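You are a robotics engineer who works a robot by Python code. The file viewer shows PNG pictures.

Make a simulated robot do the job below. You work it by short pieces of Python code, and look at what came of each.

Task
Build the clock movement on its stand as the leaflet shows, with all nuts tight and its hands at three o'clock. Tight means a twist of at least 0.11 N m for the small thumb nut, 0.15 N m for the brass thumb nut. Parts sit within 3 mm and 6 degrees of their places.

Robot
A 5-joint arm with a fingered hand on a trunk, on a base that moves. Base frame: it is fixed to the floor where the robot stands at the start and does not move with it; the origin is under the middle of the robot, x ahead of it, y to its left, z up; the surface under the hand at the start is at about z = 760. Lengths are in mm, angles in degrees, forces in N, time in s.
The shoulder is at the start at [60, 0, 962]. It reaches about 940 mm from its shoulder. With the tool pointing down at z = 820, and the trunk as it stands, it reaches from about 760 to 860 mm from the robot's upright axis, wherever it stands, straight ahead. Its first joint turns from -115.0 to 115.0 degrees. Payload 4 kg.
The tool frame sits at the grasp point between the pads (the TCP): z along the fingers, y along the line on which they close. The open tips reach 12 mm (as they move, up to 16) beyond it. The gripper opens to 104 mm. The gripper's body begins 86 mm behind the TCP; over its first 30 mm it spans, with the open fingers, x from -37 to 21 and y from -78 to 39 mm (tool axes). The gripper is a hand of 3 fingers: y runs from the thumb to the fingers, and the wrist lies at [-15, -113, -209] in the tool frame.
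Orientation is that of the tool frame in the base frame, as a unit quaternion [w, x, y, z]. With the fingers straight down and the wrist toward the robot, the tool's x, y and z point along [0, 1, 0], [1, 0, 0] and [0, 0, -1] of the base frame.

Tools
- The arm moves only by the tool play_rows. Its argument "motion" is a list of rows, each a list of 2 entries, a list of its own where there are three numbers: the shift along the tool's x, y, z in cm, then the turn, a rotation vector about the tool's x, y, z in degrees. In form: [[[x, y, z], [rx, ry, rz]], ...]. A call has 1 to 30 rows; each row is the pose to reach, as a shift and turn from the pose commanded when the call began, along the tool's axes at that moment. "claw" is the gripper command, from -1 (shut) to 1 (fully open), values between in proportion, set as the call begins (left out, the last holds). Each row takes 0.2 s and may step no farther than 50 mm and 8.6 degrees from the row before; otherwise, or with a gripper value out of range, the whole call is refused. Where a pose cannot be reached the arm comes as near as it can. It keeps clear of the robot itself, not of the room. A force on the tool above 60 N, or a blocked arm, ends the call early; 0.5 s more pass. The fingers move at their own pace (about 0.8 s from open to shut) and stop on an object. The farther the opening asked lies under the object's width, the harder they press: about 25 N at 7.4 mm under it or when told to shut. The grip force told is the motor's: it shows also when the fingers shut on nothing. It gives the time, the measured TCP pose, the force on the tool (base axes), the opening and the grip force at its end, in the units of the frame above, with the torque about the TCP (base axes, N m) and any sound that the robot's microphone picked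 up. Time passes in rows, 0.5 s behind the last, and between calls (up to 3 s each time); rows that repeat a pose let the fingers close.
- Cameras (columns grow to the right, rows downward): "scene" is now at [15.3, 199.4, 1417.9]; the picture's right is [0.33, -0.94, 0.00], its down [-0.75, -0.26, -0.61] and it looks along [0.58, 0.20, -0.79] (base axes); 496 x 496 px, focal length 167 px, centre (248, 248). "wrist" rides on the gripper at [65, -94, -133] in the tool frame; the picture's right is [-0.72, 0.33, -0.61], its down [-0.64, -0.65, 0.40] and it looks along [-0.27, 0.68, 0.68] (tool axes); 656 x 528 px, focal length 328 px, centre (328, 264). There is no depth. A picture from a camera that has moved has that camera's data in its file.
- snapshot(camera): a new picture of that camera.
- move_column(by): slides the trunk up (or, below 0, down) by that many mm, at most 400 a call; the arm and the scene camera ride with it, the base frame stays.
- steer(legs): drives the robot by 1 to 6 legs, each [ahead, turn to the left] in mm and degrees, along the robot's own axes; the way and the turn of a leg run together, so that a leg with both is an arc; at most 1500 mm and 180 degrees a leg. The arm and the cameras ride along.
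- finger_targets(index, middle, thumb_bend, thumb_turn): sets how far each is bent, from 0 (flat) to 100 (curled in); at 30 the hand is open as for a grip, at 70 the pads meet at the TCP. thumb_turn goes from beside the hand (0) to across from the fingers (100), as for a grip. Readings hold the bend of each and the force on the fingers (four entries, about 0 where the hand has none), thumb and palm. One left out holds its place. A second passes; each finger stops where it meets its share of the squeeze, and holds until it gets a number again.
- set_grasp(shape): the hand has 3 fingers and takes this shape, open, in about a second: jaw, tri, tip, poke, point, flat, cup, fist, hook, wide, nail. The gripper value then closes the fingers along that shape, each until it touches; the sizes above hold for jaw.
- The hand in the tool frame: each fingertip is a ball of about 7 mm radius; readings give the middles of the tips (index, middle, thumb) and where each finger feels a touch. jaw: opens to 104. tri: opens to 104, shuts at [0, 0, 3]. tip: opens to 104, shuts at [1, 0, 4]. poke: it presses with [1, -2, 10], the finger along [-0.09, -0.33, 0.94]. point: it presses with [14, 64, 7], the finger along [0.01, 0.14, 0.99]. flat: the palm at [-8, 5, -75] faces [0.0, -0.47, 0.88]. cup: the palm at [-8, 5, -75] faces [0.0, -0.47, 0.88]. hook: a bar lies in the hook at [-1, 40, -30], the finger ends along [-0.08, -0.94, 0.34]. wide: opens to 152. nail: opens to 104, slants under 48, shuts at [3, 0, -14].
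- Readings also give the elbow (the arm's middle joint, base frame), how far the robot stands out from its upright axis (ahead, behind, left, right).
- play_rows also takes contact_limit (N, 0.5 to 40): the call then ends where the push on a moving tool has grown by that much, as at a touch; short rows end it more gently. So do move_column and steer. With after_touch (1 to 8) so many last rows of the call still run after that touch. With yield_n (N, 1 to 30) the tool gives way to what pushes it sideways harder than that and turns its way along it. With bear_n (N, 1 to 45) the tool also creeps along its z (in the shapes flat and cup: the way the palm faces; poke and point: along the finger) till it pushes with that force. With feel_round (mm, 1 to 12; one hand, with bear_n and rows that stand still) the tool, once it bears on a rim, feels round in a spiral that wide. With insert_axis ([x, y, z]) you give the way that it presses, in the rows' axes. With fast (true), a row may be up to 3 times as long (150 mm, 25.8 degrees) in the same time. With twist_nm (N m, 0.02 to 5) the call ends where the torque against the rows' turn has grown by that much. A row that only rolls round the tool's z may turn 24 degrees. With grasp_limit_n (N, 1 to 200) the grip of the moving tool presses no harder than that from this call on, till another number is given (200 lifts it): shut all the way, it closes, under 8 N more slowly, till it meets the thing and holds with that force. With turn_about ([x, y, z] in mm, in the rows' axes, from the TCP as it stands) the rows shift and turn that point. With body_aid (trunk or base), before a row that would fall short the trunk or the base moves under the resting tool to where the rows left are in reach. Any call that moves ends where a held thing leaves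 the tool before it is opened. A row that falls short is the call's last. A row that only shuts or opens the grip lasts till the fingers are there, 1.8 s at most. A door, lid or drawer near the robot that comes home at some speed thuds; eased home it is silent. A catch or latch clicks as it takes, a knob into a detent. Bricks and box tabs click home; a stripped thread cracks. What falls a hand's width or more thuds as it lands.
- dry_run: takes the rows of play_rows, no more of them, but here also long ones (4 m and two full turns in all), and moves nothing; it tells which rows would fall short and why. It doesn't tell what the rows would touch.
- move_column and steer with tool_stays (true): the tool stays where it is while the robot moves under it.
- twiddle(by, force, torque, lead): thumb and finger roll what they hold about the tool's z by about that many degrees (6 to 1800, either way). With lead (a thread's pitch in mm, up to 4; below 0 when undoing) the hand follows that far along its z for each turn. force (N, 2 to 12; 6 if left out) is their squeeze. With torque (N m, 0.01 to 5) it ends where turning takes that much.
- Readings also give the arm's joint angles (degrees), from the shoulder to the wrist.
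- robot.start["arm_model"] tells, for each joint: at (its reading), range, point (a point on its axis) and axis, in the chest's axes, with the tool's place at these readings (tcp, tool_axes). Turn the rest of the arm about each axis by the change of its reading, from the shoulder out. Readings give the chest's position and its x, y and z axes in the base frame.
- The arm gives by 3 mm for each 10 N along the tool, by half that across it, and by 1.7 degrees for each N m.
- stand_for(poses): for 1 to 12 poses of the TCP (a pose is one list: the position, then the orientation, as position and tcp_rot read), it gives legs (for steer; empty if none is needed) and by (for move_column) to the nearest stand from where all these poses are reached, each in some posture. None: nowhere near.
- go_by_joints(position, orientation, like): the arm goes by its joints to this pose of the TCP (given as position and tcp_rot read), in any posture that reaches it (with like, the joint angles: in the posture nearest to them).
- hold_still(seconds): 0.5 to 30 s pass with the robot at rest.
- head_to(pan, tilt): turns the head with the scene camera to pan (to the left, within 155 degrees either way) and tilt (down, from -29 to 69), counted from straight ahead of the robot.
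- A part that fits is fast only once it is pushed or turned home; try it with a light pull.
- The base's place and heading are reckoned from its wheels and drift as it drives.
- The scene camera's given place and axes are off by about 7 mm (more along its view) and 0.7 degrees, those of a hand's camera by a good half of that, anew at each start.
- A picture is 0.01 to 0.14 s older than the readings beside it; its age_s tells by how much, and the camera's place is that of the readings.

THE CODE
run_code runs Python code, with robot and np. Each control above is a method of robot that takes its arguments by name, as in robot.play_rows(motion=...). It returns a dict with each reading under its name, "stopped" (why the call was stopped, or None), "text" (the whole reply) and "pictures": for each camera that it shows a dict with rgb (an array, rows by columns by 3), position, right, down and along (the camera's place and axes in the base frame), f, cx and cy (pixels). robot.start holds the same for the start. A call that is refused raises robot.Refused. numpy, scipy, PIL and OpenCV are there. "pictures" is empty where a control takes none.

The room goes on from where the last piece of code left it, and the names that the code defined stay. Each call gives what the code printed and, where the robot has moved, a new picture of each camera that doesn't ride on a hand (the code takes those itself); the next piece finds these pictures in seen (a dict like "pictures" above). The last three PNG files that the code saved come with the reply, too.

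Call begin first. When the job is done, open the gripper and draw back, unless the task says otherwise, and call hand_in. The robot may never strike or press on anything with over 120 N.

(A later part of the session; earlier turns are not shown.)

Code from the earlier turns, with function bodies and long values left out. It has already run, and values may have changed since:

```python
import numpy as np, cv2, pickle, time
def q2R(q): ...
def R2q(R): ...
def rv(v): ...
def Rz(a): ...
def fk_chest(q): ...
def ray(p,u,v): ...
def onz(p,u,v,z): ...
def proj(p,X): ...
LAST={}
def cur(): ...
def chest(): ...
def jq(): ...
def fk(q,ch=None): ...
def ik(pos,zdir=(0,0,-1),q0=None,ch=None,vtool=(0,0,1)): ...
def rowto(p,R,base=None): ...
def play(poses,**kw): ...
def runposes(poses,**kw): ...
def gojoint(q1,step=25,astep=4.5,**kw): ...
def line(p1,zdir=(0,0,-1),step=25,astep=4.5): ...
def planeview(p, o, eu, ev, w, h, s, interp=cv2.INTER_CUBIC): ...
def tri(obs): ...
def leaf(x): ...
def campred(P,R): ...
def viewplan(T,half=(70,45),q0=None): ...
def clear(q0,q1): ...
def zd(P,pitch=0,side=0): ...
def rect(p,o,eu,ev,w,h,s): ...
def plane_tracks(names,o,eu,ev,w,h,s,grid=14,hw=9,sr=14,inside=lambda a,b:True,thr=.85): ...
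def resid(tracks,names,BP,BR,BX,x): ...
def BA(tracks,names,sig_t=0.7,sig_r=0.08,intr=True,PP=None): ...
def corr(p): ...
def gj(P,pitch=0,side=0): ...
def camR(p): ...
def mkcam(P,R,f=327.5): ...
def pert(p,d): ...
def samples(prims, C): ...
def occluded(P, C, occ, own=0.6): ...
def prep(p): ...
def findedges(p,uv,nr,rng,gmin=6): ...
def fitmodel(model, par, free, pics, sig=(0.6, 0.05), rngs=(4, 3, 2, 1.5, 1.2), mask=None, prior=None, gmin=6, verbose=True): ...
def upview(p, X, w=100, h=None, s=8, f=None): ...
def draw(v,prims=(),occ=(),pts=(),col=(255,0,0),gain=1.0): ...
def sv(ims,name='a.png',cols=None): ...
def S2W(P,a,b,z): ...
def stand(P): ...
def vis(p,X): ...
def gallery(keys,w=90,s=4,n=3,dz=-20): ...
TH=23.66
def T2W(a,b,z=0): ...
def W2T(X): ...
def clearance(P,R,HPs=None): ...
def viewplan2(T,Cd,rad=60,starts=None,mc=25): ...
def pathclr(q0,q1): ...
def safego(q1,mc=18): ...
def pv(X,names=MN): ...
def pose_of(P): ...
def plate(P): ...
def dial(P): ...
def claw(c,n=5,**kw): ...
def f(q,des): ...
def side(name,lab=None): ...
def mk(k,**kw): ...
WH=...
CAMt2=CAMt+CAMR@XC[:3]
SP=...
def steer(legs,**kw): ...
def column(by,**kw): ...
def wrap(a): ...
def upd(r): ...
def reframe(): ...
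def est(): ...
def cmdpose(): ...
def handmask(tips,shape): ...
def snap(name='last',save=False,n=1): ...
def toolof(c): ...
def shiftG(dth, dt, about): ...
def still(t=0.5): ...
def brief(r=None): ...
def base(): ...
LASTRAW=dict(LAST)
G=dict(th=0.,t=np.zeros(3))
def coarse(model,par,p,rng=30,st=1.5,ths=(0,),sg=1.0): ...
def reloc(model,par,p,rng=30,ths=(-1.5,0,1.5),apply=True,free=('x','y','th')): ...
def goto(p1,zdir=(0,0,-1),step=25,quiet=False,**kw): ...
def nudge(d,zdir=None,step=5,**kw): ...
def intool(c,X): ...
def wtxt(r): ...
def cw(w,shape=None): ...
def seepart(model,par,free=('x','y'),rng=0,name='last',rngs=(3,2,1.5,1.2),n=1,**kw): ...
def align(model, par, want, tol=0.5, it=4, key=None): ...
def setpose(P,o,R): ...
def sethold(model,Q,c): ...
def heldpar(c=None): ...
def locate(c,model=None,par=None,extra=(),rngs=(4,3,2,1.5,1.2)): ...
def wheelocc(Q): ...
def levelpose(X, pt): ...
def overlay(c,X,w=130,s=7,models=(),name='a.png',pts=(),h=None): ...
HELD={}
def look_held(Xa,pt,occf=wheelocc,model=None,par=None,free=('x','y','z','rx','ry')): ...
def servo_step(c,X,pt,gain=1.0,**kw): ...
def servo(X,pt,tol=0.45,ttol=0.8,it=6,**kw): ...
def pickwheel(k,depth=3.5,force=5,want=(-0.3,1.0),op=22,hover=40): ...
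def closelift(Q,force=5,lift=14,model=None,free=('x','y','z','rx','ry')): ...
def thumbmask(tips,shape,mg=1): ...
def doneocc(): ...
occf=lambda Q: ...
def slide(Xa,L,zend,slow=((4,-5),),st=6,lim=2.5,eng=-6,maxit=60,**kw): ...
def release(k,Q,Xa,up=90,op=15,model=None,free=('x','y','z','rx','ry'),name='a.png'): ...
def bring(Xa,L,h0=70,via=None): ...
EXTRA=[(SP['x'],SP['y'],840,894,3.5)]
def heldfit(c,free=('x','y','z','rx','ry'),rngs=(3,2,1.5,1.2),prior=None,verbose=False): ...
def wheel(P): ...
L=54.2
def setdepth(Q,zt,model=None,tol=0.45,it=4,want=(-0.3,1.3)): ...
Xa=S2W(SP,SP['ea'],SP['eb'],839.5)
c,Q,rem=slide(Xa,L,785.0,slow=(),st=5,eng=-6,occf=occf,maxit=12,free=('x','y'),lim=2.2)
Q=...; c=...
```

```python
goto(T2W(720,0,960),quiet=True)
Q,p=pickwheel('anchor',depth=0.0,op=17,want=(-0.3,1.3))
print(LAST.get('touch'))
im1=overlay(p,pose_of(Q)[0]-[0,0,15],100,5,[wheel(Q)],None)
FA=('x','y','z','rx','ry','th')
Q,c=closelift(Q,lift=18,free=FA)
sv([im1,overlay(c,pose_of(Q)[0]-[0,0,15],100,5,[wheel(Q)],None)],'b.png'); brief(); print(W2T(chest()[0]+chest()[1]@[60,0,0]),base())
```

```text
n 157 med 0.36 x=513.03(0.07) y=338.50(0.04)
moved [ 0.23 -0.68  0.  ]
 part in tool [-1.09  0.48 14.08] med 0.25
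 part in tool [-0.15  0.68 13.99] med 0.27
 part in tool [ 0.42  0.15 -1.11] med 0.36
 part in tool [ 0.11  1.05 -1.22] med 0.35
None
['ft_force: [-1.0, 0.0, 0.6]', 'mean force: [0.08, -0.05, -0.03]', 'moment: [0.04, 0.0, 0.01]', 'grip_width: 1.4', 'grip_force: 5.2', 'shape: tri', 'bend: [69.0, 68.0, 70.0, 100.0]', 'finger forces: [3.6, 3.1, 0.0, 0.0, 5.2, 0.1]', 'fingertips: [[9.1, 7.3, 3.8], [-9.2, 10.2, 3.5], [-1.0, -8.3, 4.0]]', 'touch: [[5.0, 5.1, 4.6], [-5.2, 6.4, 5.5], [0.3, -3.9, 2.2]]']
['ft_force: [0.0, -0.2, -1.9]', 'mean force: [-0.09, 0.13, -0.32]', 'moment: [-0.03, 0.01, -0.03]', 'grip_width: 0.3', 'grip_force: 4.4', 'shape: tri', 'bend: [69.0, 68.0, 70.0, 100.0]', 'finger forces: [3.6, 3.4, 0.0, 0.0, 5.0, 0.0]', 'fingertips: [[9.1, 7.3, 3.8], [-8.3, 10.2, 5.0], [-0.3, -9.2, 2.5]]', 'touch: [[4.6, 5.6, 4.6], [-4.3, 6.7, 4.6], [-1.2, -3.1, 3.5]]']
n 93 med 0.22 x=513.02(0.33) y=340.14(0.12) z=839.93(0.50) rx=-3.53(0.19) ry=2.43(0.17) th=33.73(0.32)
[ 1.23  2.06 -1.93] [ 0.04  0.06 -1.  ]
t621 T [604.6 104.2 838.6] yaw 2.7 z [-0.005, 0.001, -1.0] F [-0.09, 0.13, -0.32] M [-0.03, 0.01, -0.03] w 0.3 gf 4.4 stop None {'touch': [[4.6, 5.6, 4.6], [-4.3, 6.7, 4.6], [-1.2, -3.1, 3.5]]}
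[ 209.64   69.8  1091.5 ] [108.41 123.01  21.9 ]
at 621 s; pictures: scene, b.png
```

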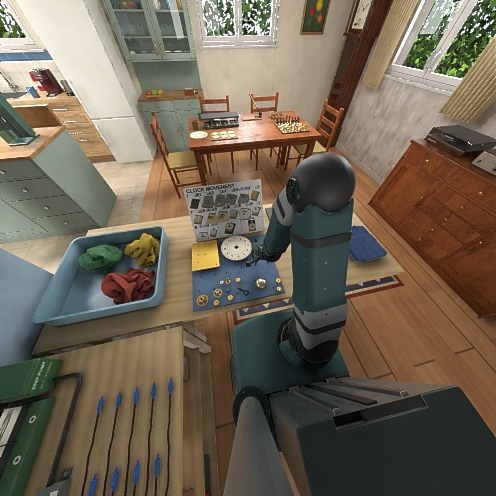

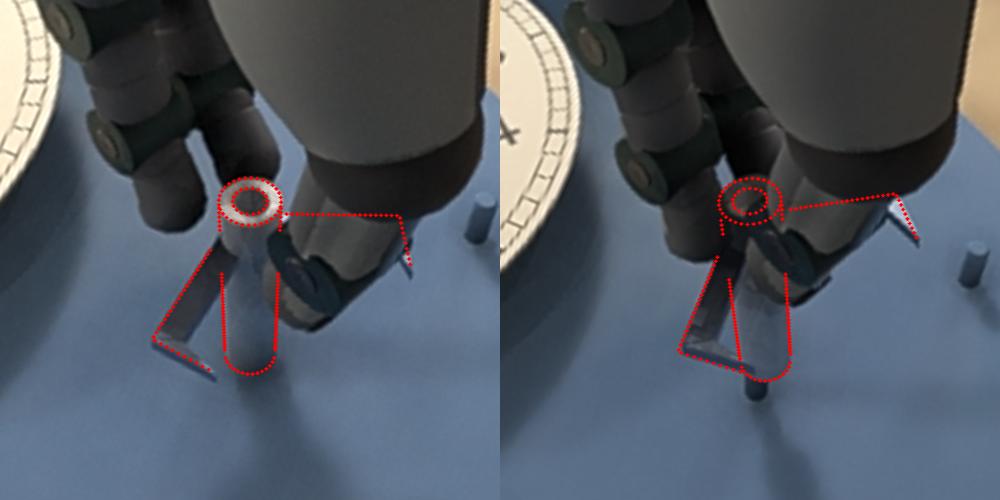

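```python
Xa=S2W(SP,SP['aa'],SP['ab'],839.5)
nudge([0,0,970-cmdpose()[0][2]],step=15); goto(T2W(760,-20,970),quiet=True)
P,R=levelpose(Xa+[0,0,65],[0,0,-L]); goto(P,R[:,2],step=20)
c,Q,e=look_held(Xa+[0,0,65],[0,0,-L],occf=occf,free=FA)
c,Q,e=servo(Xa+[0,0,65],[0,0,-L],tol=1.5,it=3,occf=occf,free=FA)
overlay(c,pose_of(Q)[0]-[0,0,25],110,8,[stand(SP),wheel(Q)]); print(jq())
```

```text
t628 T [ 936.9 -141.6  955.3] yaw -20.0 z [0.062, 0.016, -0.998] F [0.0, 0.0, -1.1] M [0.03, -0.05, -0.01] w 2.3 gf 5.1 stop None {'touch': [[5.4, 5.1, 4.6], [-6.2, 7.1, 4.4], [-0.4, -2.3, 4.5]]}
 off(T) [-5.8   1.59 -2.32] tilt(T) [ 4.69 -2.99] th -11.2 held [ 0.17  2.68 -1.99] loc [-0.82 -0.17 -0.18] 255 med 0.17
 off(T) [-6.09  1.93 -1.43] tilt(T) [ 5.14 -3.14] th -10.4 held [ 0.43  2.74 -2.81] loc [-0.81 -0.16 -0.16] 256 med 0.19
 off(T) [-1.35 -0.25  0.59] tilt(T) [1.28 0.58] th -11.7 held [ 0.58  2.39 -3.38] loc [-0.48  0.29  0.59] 236 med 0.32
 off(T) [-0.92 -0.74  0.49] tilt(T) [0.61 0.28] th -12.2 held [ 0.8   2.08 -3.77] loc [-0.55  0.51  0.25] 236 med 0.28
[15.6 49.9 69.2 14.3  1.9]
at 632 s; pictures: scene, a.png
```

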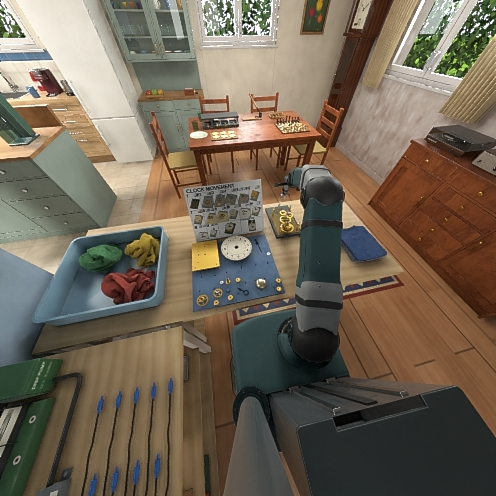

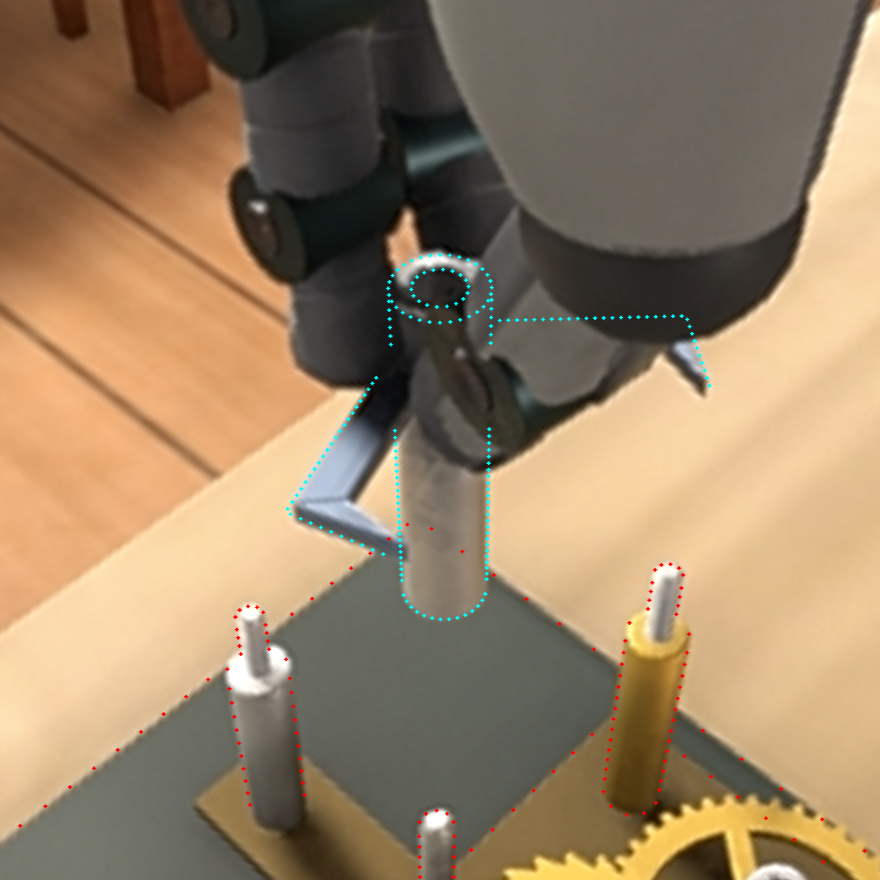

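```python
def baseT():
    b=base(); t=W2T([b[0],b[1],0]); return np.array([t[0],t[1],wrap(b[2]-TH)])
def shoulderT(): return W2T(chest()[0]+chest()[1]@[60,0,0])
def moveto(a,b,h,back=None):
    B=baseT(); d=np.array([a,b])-B[:2]; D=np.linalg.norm(d); hd=np.degrees(np.arctan2(d[1],d[0]))
    cf=abs(wrap(hd-B[2]))+abs(wrap(h-hd)); cb=abs(wrap(hd+180-B[2]))+abs(wrap(h-hd-180))
    if back is None: back=cb<cf-1
    if D>3:
        hd2=wrap(hd+180) if back else hd
        r=steer([[0,wrap(hd2-B[2])]]); assert not r['stopped']
        e=wrap(hd2-baseT()[2])
        if abs(e)>1.0 and D>100: steer([[0,e]])
        B=baseT(); r=steer([[(np.array([a,b])-B[:2])@[np.cos(np.radians(B[2])),np.sin(np.radians(B[2]))],0]]); assert not r['stopped']
    for i in range(2):
        e=wrap(h-baseT()[2])
        if abs(e)>0.8: r=steer([[0,e]]); assert not r['stopped']
    print('baseT',baseT(),'shoulder',shoulderT())
HELD['o']+= (HELD['o']-CAMt2)/(HELD['o'][2]-CAMt2[2])*(-1.7-HELD['o'][2])
FB=('x','y','rx','ry','th')
c,Q,e=look_held(Xa+[0,0,65],[0,0,-L],occf=occf,free=FB)
zc=cmdpose()[1][:,2]; goto(T2W(720,-70,1060),zc,step=20)
B=baseT(); print(B); moveto(B[0]+10,B[1]-158,0,back=False)
P,R=levelpose(Xa+[0,0,90],[0,0,-L]); goto(P,R[:,2],step=20); still(); p=snap()
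Qs=reloc(stand,SP,p); 
c,Q,e=look_held(Xa+[0,0,65],[0,0,-L],occf=occf,free=FB)
overlay(c,Xa,200,4.5,[stand(SP),wheel(Q)]);
```

```text
off(T) [-0.2  -1.56 -1.36] tilt(T) [ 1.83 -1.04] th -11.2 held [-0.64  4.22 -1.61] loc [-0.59  0.48  0.17] 232 med 0.22
t635 T [ 721.   -71.2 1058.6] yaw -18.9 z [0.171, -0.03, -0.985] F [0.3, 0.7, 0.4] M [0.02, -0.01, 0.0] w 2.9 gf 5.4 stop None {'touch': [[5.4, 5.0, 4.6], [-6.9, 7.7, 5.4], [-1.5, -1.6, 3.5]]}
[148.66  69.16  -1.76]
base [108.9, 122.4, -60.5] None
base [109.6, 119.3, -63.5] None
base [181.1, -13.7, -63.6] None
base [178.9, -15.7, 21.8] None
base [178.5, -15.4, 23.2] None
baseT [157.64 -81.19   0.04] shoulder [ 218.53  -84.16 1092.69]
t650 T [ 936.5 -142.1  983.4] yaw -7.0 z [0.203, -0.007, -0.979] F [0.5, -0.1, 0.0] M [-0.01, -0.02, 0.01] w 1.3 gf 5.0 stop None {'touch': [[5.2, 4.8, 5.3], [-6.4, 7.4, 9.8], [-1.8, -1.3, 5.5]]}
n 301 med 0.31 x=852.24(0.07) y=221.24(0.07) th=23.54(0.05)
shift [-7.86 -3.09  0.  ] -0.00
 off(T) [-7.97 -5.94 25.68] tilt(T) [2.27 0.57] th 1.5 held [-1.4   5.41 -1.38] loc [ 0.82  0.03 -0.79] 238 med 0.30
at 651 s; pictures: scene, a.png
```

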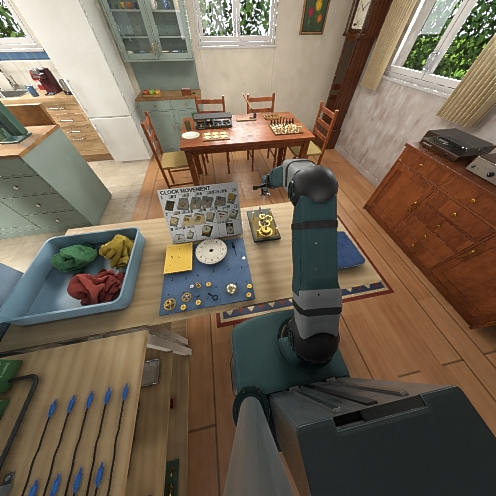

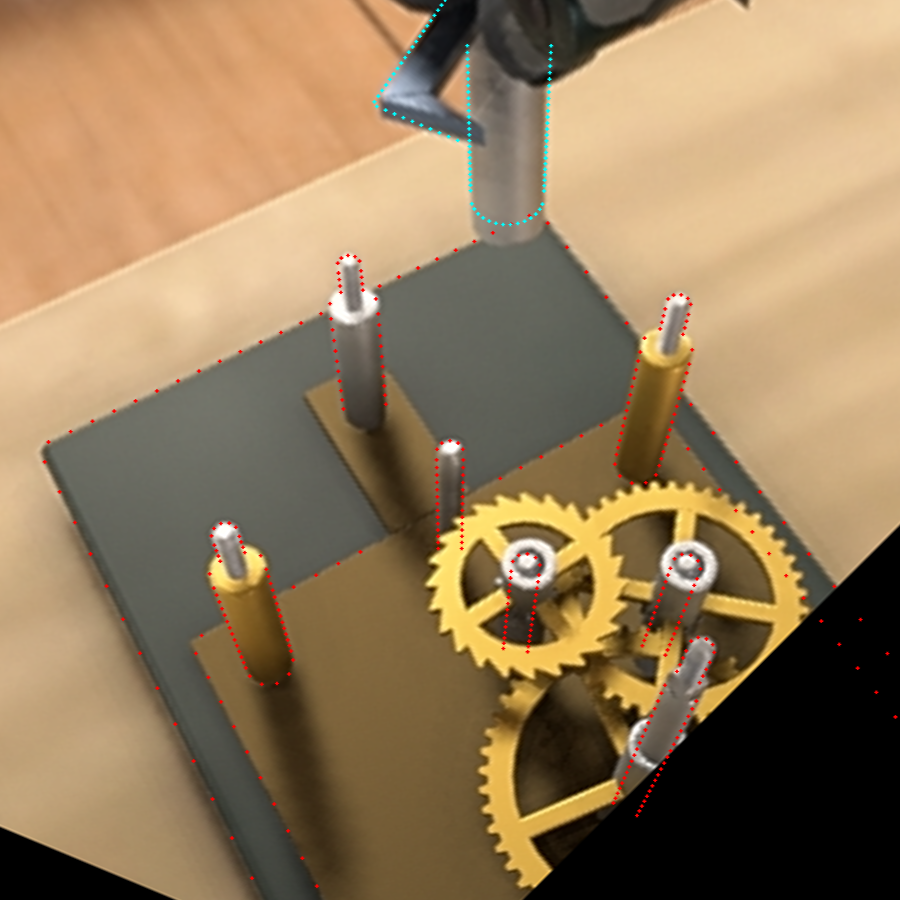

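```python
c=snap(n=2); locate(c,extra=occf(heldpar(c)))
Q=heldfit(c,FB,rngs=(9,8,6,4,3,2,1.5),prior=dict(x=2,y=2,rx=8,ry=8,th=5),verbose=True); print(HELD['o'],HELD['R'][:,2],wtxt(LASTRAW))
overlay(c,pose_of(Q)[0]-[0,0,25],100,8,[wheel(Q)]);
```

```text
n 106 med 0.25 x=914.70(0.08) y=240.91(0.11) rx=-1.30(0.16) ry=7.61(0.18) th=28.35(0.31)
[-1.06  6.15 -1.21] [ 0.    0.33 -0.94] ['ft_force: [0.4, -0.3, 0.1]', 'mean force: [0.07, 0.49, -0.36]', 'moment: [0.02, -0.01, 0.01]', 'grip_width: 1.3', 'grip_force: 5.0', 'shape: tri', 'bend: [70.0, 69.0, 71.0, 100.0]', 'finger forces: [1.7, 2.6, 0.0, 0.1, 3.0, 0.0]', 'fingertips: [[9.2, 5.9, 3.0], [-8.7, 8.9, 4.0], [-1.0, -6.8, 3.0]]', 'touch: [[5.3, 3.1, 4.9], [-5.4, 7.2, 10.6], [-2.7, -0.9, 4.4]]']
at 651 s; pictures: a.png
```

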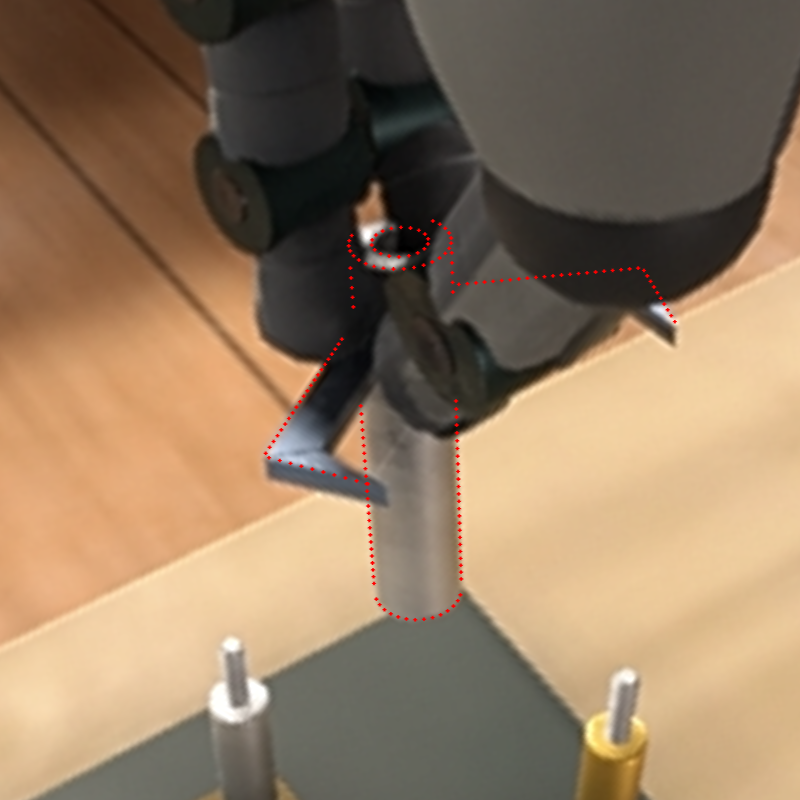

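```python
r=servo_step(c,Xa+[0,0,35],[0,0,-L],contact_limit=3)
def heldwide():
    still(); c=snap(n=2); heldfit(c,FB,rngs=(7,5,4,3),prior=dict(x=2,y=2,rx=8,ry=8,th=5))
heldwide()
c,Q,e=servo(Xa+[0,0,8],[0,0,-L],tol=0.7,it=4,occf=occf,free=FB); print(HELD['R'][:,2],LAST['touch'])
overlay(c,Xa+[0,0,20],110,8,[stand(SP),wheel(Q)]);
```

```text
off(T) [ 0.16  0.66 26.7 ] tilt(T) [-0.23 -0.05] th 5.5 held [-1.29  6.22 -1.19] loc [ 0.57  0.03 -1.01] 202 med 0.35
 off(T) [-0.03  0.42 -0.53] tilt(T) [ 0.41 -0.54] th 5.5 held [-1.18  5.96 -1.28] loc [ 0.9  -0.02 -0.13] 211 med 0.25
[-0.01  0.34 -0.94] [[4.5, 3.6, 3.9], [-5.8, 6.9, 10.2], [-2.2, -1.4, 4.8]]
at 657 s; pictures: scene, a.png
```

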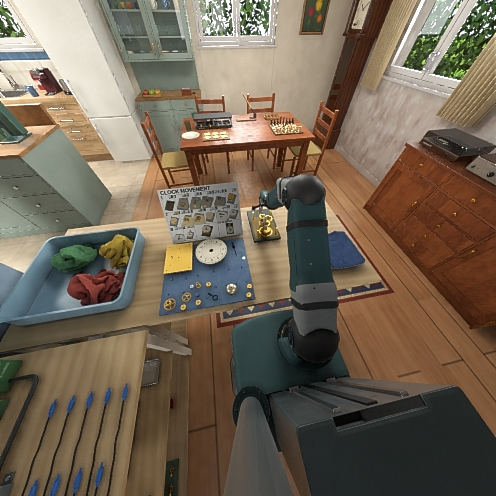

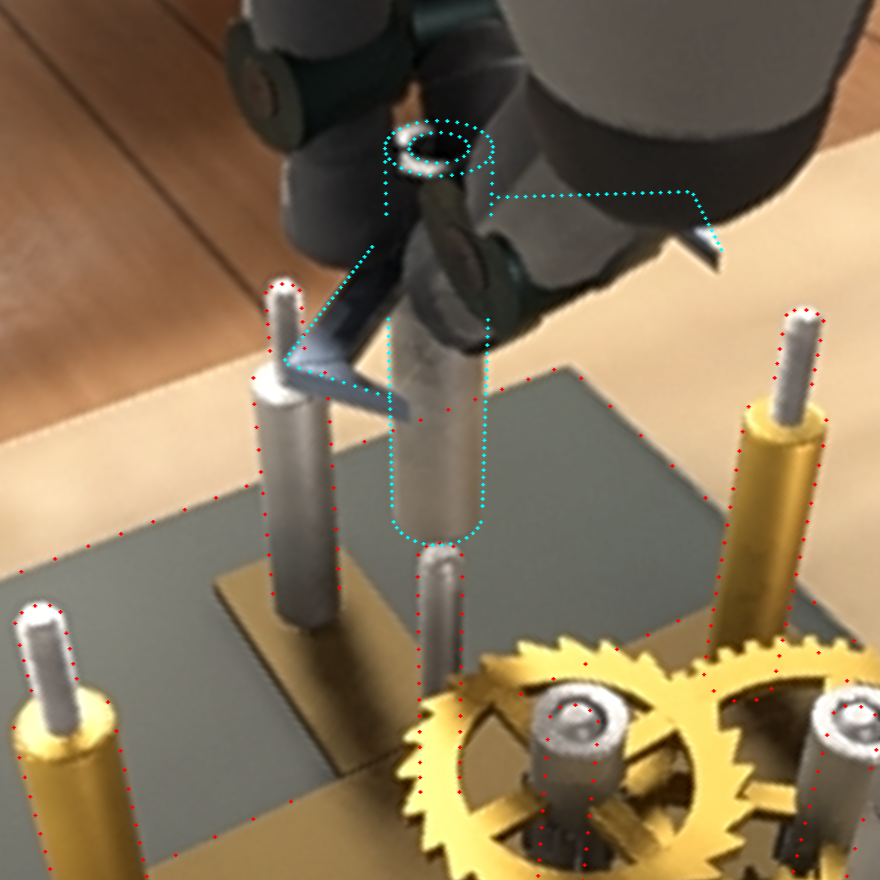

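```python
zc=cmdpose()[1][:,2]; nudge([0,0,90],step=15); goto(T2W(720,-160,1060),zc,step=20)
s0=shoulderT(); steer([[0,60]]); steer([[20,0]]); print(s0,shoulderT())
P,R=levelpose(Xa+[0,0,110],[0,0,-L]); 
Pm=T2W(720,-160,1060); goto(Pm,R[:,2],step=20,quiet=True); goto(P,R[:,2],step=20); still(); p=snap()
Qs=reloc(stand,SP,p); heldwide()
c,Q,e=look_held(Xa+[0,0,65],[0,0,-L],occf=occf,free=FB)
r=servo_step(c,Xa+[0,0,35],[0,0,-L],contact_limit=3)
c,Q,e=servo(Xa+[0,0,8],[0,0,-L],tol=0.7,it=4,occf=occf,free=FB); print(HELD['R'][:,2],LAST['touch'])
overlay(c,Xa+[0,0,20],110,8,[stand(SP),wheel(Q)]);
```

```text
t661 T [ 719.9 -158.1 1061.4] yaw -12.3 z [0.333, -0.027, -0.943] F [0.0, 0.7, -0.2] M [0.0, -0.03, -0.02] w 1.3 gf 4.7 stop None {'touch': [[5.2, 4.6, 4.3], [-6.1, 6.8, 9.6], [-1.9, -1.0, 4.8]]}
base [178.3, -11.5, 82.8] None
base [181.1, 2.4, 82.6] None
[ 210.53  -87.1  1092.7 ] [ 191.14  -15.82 1091.75]
t675 T [ 934.4 -140.5 1002.7] yaw -10.2 z [0.337, -0.067, -0.939] F [0.3, -0.2, 0.4] M [0.0, 0.01, 0.01] w 1.2 gf 5.3 stop None {'touch': [[4.6, 4.4, 4.1], [-6.0, 6.4, 9.1], [-1.3, -0.7, 5.9]]}
n 239 med 0.23 x=854.07(0.07) y=189.83(0.08) th=21.36(0.06)
shift [ 3.08 26.42  0.  ] 2.17
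 off(T) [ 0.98 28.35 46.42] tilt(T) [1.32 0.38] th 3.5 held [-0.96  6.62 -1.04] loc [ 0.3  -0.15  0.19] 211 med 0.23
 off(T) [ 0.4   0.37 25.  ] tilt(T) [0.58 0.05] th 0.8 held [-0.99  6.47 -1.1 ] loc [1.38 0.07 0.16] 201 med 0.30
 off(T) [0.78 0.28 0.17] tilt(T) [-0.14 -0.05] th 0.8 held [-0.96  6.49 -1.09] loc [ 0.14  0.01 -0.08] 208 med 0.23
 off(T) [ 1.08 -1.22 -0.12] tilt(T) [-0.3  -0.12] th 0.3 held [-1.15  6.38 -1.13] loc [ 0.17  0.06 -0.2 ] 207 med 0.26
 off(T) [-0.59  0.45  0.36] tilt(T) [ 0.05 -0.22] th 0.8 held [-0.97  6.4  -1.13] loc [0.7  0.38 0.03] 208 med 0.24
[-0.    0.37 -0.93] [[5.1, 4.3, 4.3], [-5.8, 7.4, 9.6], [-1.9, -1.3, 4.6]]
at 685 s; pictures: scene, a.png
```

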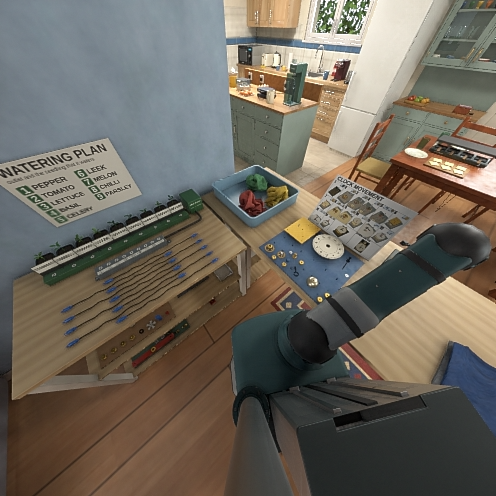

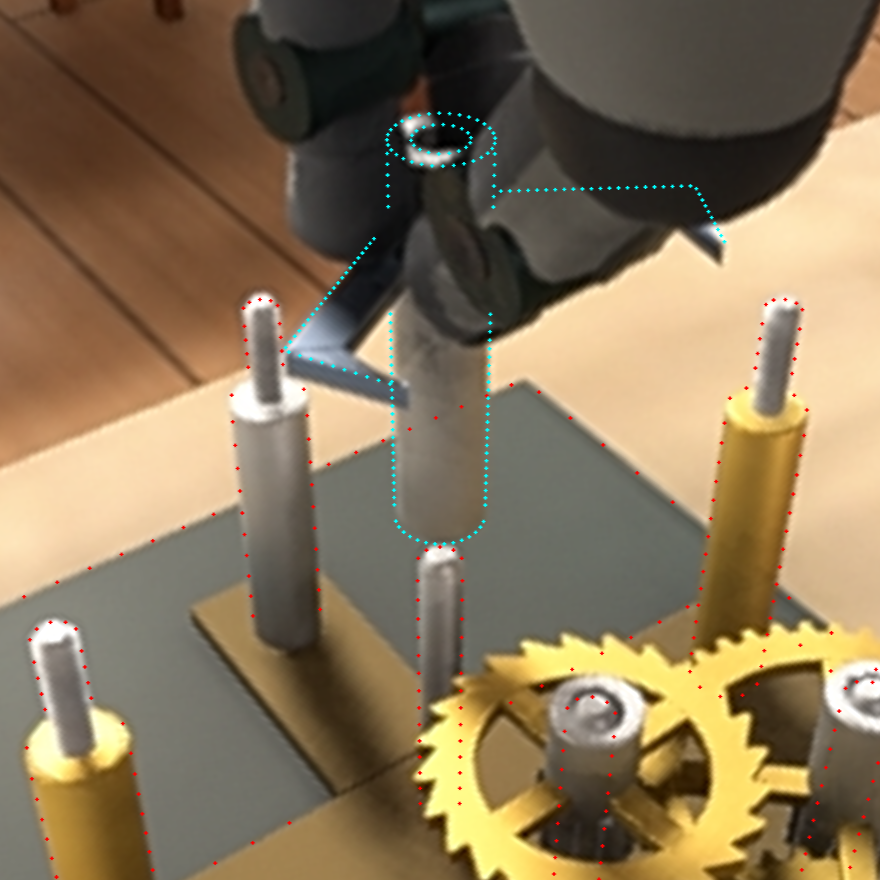

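```python
c,Q,rem=slide(Xa,L,799.0,slow=((2,-4),),st=6,eng=-6,occf=occf,maxit=24,free=FB,lim=2.2)
overlay(c,Xa,110,8,[stand(SP),wheel(Q)]); brief()
```

```text
off(T) [-0.61  0.49  8.38] tilt(T) [ 0.14 -0.24] th 1.0 held [-0.91  6.43 -1.12] loc [0.72 0.4  0.07] 208 med 0.23
   rem 48.9 F [0.41, -0.2, -0.53]
 off(T) [0.21 0.13 2.8 ] tilt(T) [-0.23 -0.13] th 0.6 held [-1.07  6.44 -1.11] loc [ 0.58  0.57 -0.09] 204 med 0.22
   rem 43.3 F [0.31, -0.31, -0.45]
 off(T) [0.43 0.16 0.48] tilt(T) [-0.23 -0.05] th 0.7 held [-1.04  6.43 -1.12] loc [ 0.53  0.79 -0.18] 202 med 0.24
   rem 41.0 F [-0.07, -0.24, -0.18]
 off(T) [-1.25 -0.26  0.1 ] tilt(T) [ 0.01 -0.03] th 1.1 held [-0.99  6.49 -1.09] loc [0.73 0.29 0.32] 202 med 0.22
   rem 40.6 F [0.1, -0.32, -0.72]
 off(T) [-0.1  -1.02  0.46] tilt(T) [-0.1 -0.1] th 0.9 held [-1.02  6.44 -1.11] loc [0.61 0.32 0.36] 206 med 0.21
   rem 41.0 F [0.03, -0.27, -0.36]
 off(T) [-0.22  0.45  0.08] tilt(T) [ 0.01 -0.05] th 1.3 held [-0.94  6.48 -1.09] loc [0.27 0.68 0.3 ] 201 med 0.22
   rem 40.6 F [0.36, 0.35, -0.64]
 off(T) [ 0.17  0.29 -0.45] tilt(T) [-0.02 -0.06] th 1.1 held [-0.97  6.47 -1.1 ] loc [ 0.83  0.63 -0.13] 200 med 0.20
   rem 40.1 F [-0.4, 0.08, -0.29]
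 off(T) [ 0.06  0.16 -1.86] tilt(T) [ 0.2  -0.06] th 1.0 held [-1.06  6.51 -1.08] loc [ 0.55  0.25 -0.28] 202 med 0.16
   rem 38.6 F [-0.37, 0.22, -0.57]
 off(T) [ 0.01  0.11 -3.02] tilt(T) [0.56 0.02] th 1.1 held [-0.95  6.59 -1.05] loc [0.73 0.58 0.8 ] 199 med 0.21
   rem 37.5 F [0.36, 0.1, -0.47]
 off(T) [-0.31  0.26 -4.76] tilt(T) [ 1.1  -0.16] th 1.2 held [-0.94  6.61 -1.04] loc [ 0.2   0.29 -0.  ] 196 med 0.20
   rem 35.7 F [-0.02, 0.45, -0.59]
 off(T) [ -1.04   0.24 -11.22] tilt(T) [ 0.44 -0.57] th 0.6 held [-1.01  6.42 -1.12] loc [0.17 0.08 0.55] 181 med 0.21
   rem 29.3 F [0.11, 0.45, -0.5]
 off(T) [ -0.44   0.13 -18.01] tilt(T) [ 0.35 -0.6 ] th 0.2 held [-1.12  6.49 -1.09] loc [0.82 0.44 0.1 ] 167 med 0.20
   rem 22.5 F [-0.19, -0.25, -0.53]
 off(T) [ -0.7    0.17 -23.41] tilt(T) [1.8  0.54] th 1.5 held [-0.83  6.73 -0.99] loc [0.55 0.08 0.53] 161 med 0.19
   rem 17.1 F [-0.87, -0.38, -0.08]
 off(T) [ -2.81   1.41 -28.04] tilt(T) [ 2.3  -0.54] th 2.0 held [-0.27  6.3  -1.16] loc [0.38 0.11 0.24] 158 med 0.23
   rem 12.4 F [0.71, -0.25, 0.01]
 off(T) [ -1.16   0.57 -34.61] tilt(T) [ 0.83 -0.63] th 1.0 held [-0.57  6.79 -0.97] loc [0.63 0.04 0.23] 150 med 0.20
   rem 5.9 F [-0.5, 0.82, -0.23]
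STOPPED stopped in row 3: the force on the tool changed by as much as was asked; the commanded pose now lies on the row's line, as far along as the tool got
 off(T) [  0.16  -0.73 -35.99] tilt(T) [0.44 1.22] th 5.5 held [ 0.4   6.96 -0.9 ] loc [ 0.64  0.05 -0.07] 148 med 0.32
   rem 4.5 F [-2.02, 1.25, -0.96]
t704 T [ 933.8 -140.4  854.6] yaw -10.8 z [0.362, -0.066, -0.93] F [-2.02, 1.25, -0.96] M [-0.02, -0.01, 0.04] w 0.5 gf 5.2 stop None {'touch': [[5.4, 4.8, 3.5], [-5.7, 5.3, 8.5], [-1.7, -2.3, 4.9]]}
at 704 s; pictures: scene, a.png
```

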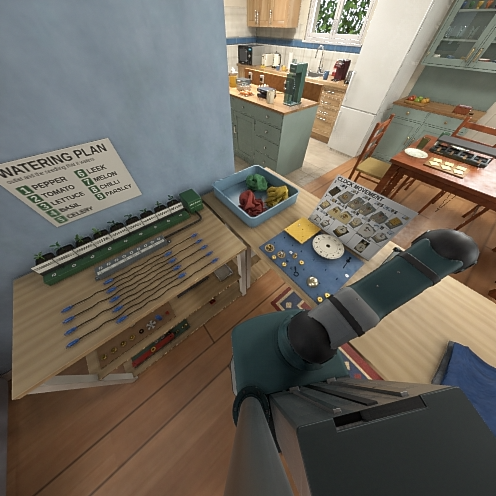

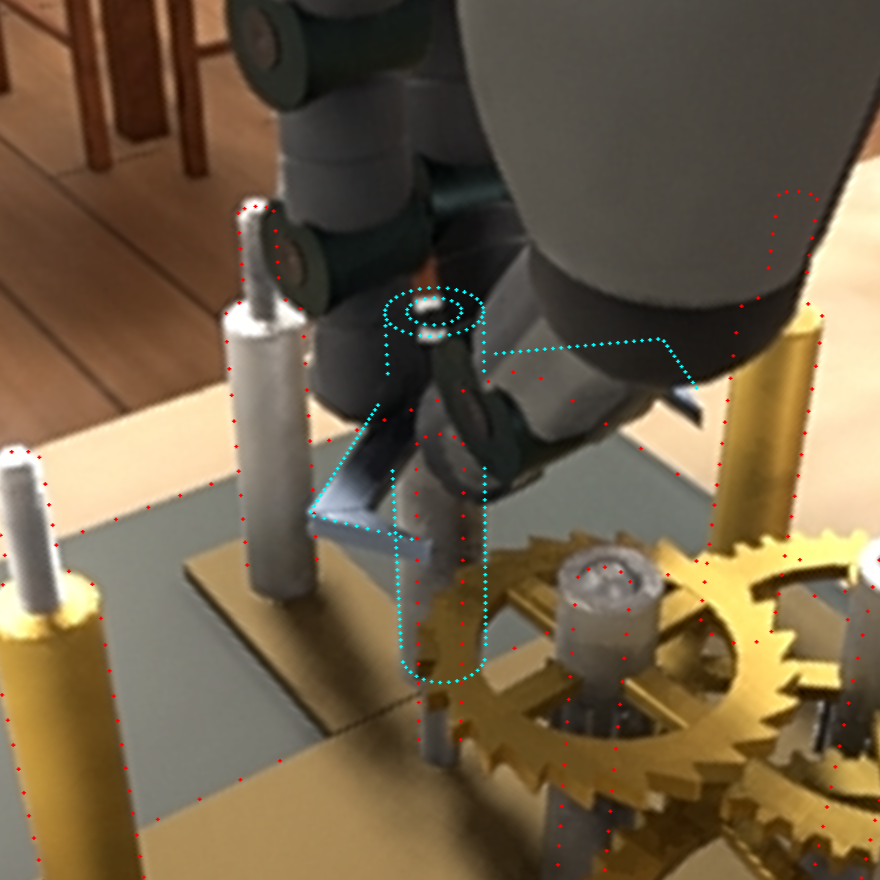

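```python
def onaxis(Xa,Q,free=('z','th'),model=None):
    still(); c=snap(n=2); locate(c,extra=occf(Q)); z=heldpar(c)['z'] if HELD.get('on',True) else Q['z']
    Q0=dict(Q,x=Xa[0],y=Xa[1],z=z,rx=0,ry=0); m=model or wheel
    def mod(P):
        pr,oc=m(P); return pr,list(oc)+EXTRA+[o for o in doneocc()]
    Q2,cs=fitmodel(mod,Q0,list(free),[c],sig=None,rngs=(4,3,2,1.5,1.2),prior=dict(z=0.5,th=5),verbose=False)
    print('z %.1f th %.1f'%(Q2['z'],wrap(Q2['th']-SP['th'])),'F',W2T(Rz(G['th'])@LAST['mean force']),'tool',W2T(toolof(c)[0]-Xa)); return c,Q2
nudge(T2W(-0.6,0.9)); c,Q=onaxis(Xa,Q)
overlay(c,Xa,110,8,[stand(SP),wheel(Q)]);
```

```text
z 857.4 th 4.8 F [-0.63  1.66 -0.14] tool [-5.58  1.25 14.69]
at 705 s; pictures: scene, a.png
```

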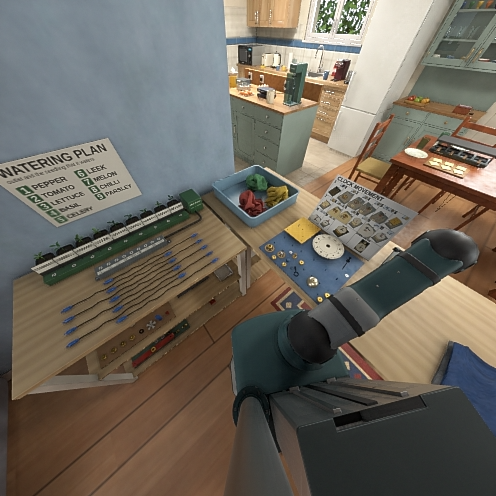

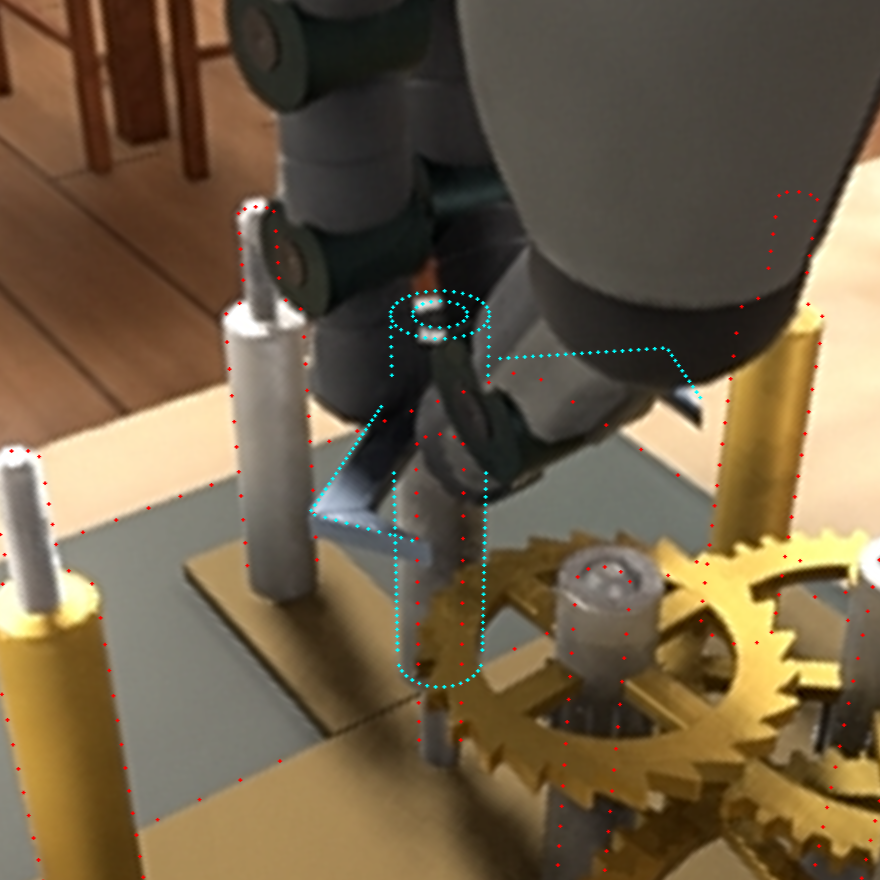

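```python
for i in range(3):
    nudge(T2W(-0.2,0.8)); c,Q=onaxis(Xa,Q)
    if wrap(Q['th']-SP['th'])<1.5: break
overlay(c,Xa,110,8,[stand(SP),wheel(Q)]);
```

```text
z 857.4 th 3.6 F [-1.03 -1.06 -0.29] tool [-6.21  1.98 14.58]
z 856.9 th 1.8 F [-0.67 -2.33 -0.58] tool [-6.41  2.69 14.44]
z 857.8 th 4.2 F [-0.01 -2.57  0.19] tool [-6.63  2.94 14.53]
at 708 s; pictures: scene, a.png
```

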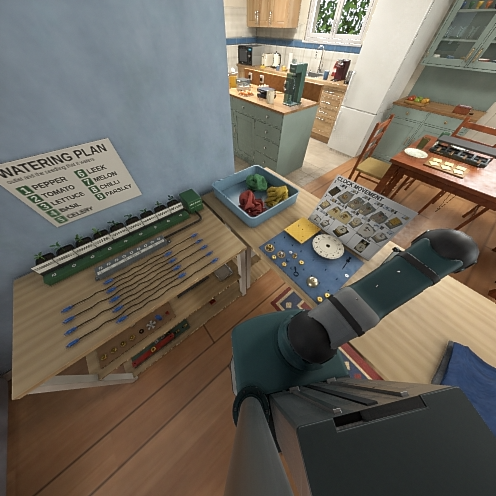

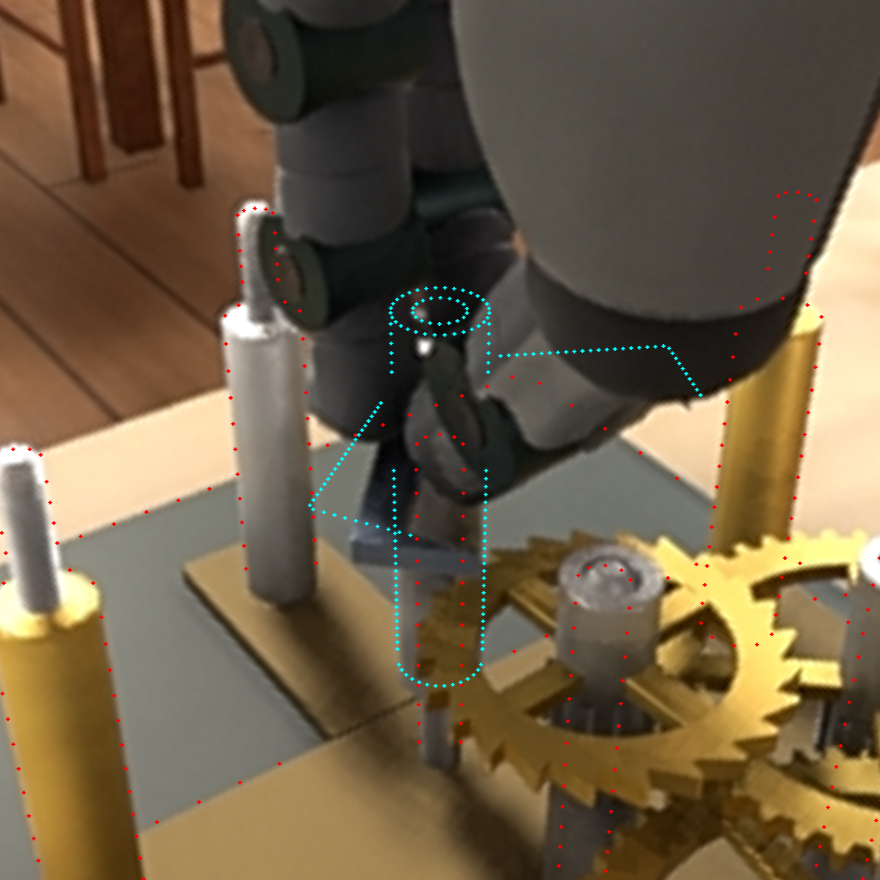

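```python
def armsonly(P):
    pr,oc=wheel(P); return [p_ for p_ in pr if p_[0]=='seg'],oc
def scan_th(c,model,Q0,ths,key='th'):
    g=cv2.GaussianBlur(c['rgb'].astype(np.float32),(0,0),0.7); gx=cv2.Sobel(g,-1,1,0)/8; gy=cv2.Sobel(g,-1,0,1)/8; sc=[]
    for th in ths:
        pr,oc=model(dict(Q0,**{key:th})); P,T,I=samples(pr,c['position']); uv=proj(c,P); t=proj(c,P+0.1*T)-uv; t/=np.linalg.norm(t,axis=1,keepdims=True)
        X=(uv-0.5).astype(np.float32); GX=cv2.remap(gx,X[None,:,0],X[None,:,1],1)[0]; GY=cv2.remap(gy,X[None,:,0],X[None,:,1],1)[0]
        a=np.linalg.norm(-GX*t[:,1:]+GY*t[:,:1],axis=1); b=np.linalg.norm(GX*t[:,:1]+GY*t[:,1:],axis=1)
        m=c['mask'][np.clip(uv[:,1].astype(int),0,527),np.clip(uv[:,0].astype(int),0,655)]>0
        sc.append((np.sqrt(np.clip(a-b,0,40))*m).sum())
    return ths[int(np.argmax(sc))],np.array(sc)
def ancheck():
    still(); c=snap(n=2); locate(c,extra=doneocc()); Q0=dict(WH['anchor'],x=Xa[0],y=Xa[1],z=heldpar(c)['z'],rx=0,ry=0)
    th,sc=scan_th(c,armsonly,Q0,SP['th']+np.arange(-15,30,0.5)); Q0['th']=th
    print('z %.1f th %.1f'%(Q0['z'],th-SP['th']),'F',W2T(Rz(G['th'])@LAST['mean force']),'tool',W2T(toolof(c)[0]-Xa),LAST.get('touch')); 
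    return c,Q0,overlay(c,Xa+[0,0,5],80,5,[wheel(Q0)],None)
ims=[ancheck()[2]]
for i in range(2):
    nudge(T2W(0.1,-0.9)); c,Q,im=ancheck(); ims.append(im)
sv(ims)
```

```text
z 857.4 th 15.5 F [-0.31 -2.67  0.15] tool [-6.63  2.95 14.51] [[4.0, 5.0, 1.7], [-6.7, 6.3, 9.8], [-0.3, -0.9, 4.4]]
z 857.2 th 14.5 F [-0.69 -0.36 -0.36] tool [-6.7   2.71 14.3 ] [[4.9, 4.9, 3.2], [-6.1, 7.1, 9.0], [0.3, -1.2, 5.1]]
z 857.0 th 14.0 F [-0.07 -0.42 -0.13] tool [-6.56  2.31 14.12] [[4.3, 5.2, 4.4], [-5.3, 7.9, 8.8], [0.6, -0.9, 4.9]]
at 711 s; pictures: scene, a.png
```

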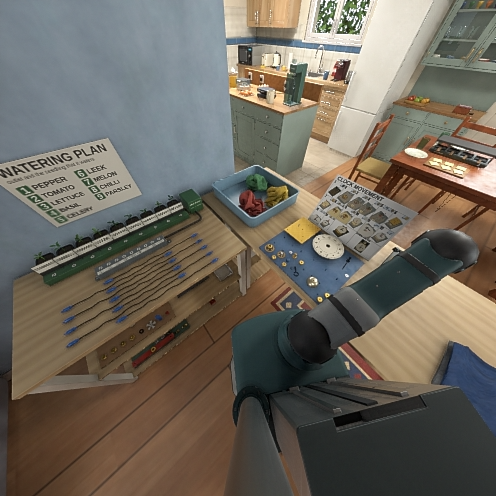

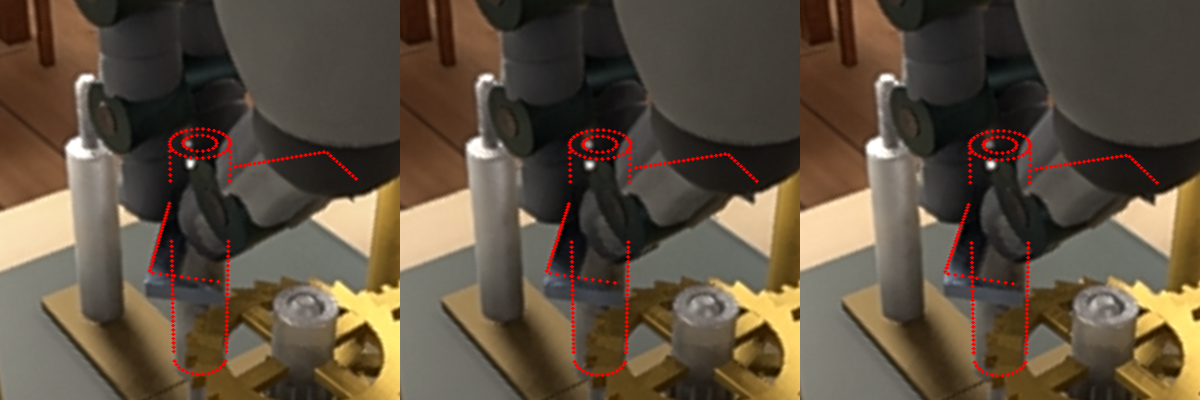

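```python
for i in range(4):
    r=nudge(T2W(0.1,-0.1,-3),step=1.5,contact_limit=2.2); c,Q,im=ancheck()
    if r['stopped']: break
r=claw(cw(12),5); r=nudge(T2W(0,0,14),step=3,contact_limit=2.5); print(r['stopped'])
r=nudge([0,0,60],step=10,contact_limit=3); goto(Xa+T2W(0,-15,75),(0,0,-1)); still()
def anrest(Xa=Xa):
    still(); c=snap(n=2); locate(c,extra=doneocc()); Q0=dict(WH['anchor'],x=Xa[0],y=Xa[1],z=840,rx=0,ry=0,bot=0,low=0)
    Q0['th'],sc=scan_th(c,armsonly,Q0,SP['th']+np.arange(-25,35,0.5))
    Q0,cs=fitmodel(wheel,Q0,['z','th'],[c],sig=None,rngs=(3,2,1.5,1.2)); print('anchor z %.1f th %.1f'%(Q0['z'],Q0['th']-SP['th'])); return c,Q0
c,Q=anrest(); sv([im,overlay(c,Xa,110,7,[wheel(Q)],None)])
```

```text
z 854.9 th 13.5 F [-0.17 -0.15 -0.35] tool [-6.49  1.9  11.97] [[3.7, 5.3, 3.1], [-6.4, 6.6, 9.1], [0.4, -1.2, 4.9]]
z 851.3 th 14.5 F [-0.57 -0.2   0.06] tool [-6.31  1.92  8.44] [[5.1, 4.7, 2.7], [-6.6, 6.7, 9.9], [0.3, -1.0, 5.4]]
z 849.1 th 15.0 F [-0.85  0.61 -0.1 ] tool [-6.43  1.7   6.15] [[4.6, 4.9, 3.0], [-6.2, 6.2, 8.5], [-0.7, -1.4, 4.8]]
z 846.1 th 13.5 F [-0.55  0.8  -0.21] tool [-6.71  1.76  3.17] [[4.7, 7.2, 2.9], [-6.3, 7.6, 9.1], [0.3, -0.7, 4.7]]
STOPPED stopped in row 3: the force on the tool changed by as much as was asked; the commanded pose now lies on the row's line, as far along as the tool got
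stopped in row 3: the force on the tool changed by as much as was asked; the commanded pose now lies on the row's line, as far along as the tool got
t724 T [ 938.  -155.8  913.6] yaw -11.3 z [-0.011, -0.003, -1.0] F [0.4, -0.3, 0.3] M [0.0, 0.03, 0.0] w 12.6 gf 0.2 stop None {}
n 118 med 0.45 z=840.35(0.15) th=19.82(0.25)
anchor z 840.3 th -3.7
at 725 s; pictures: scene, a.png
```

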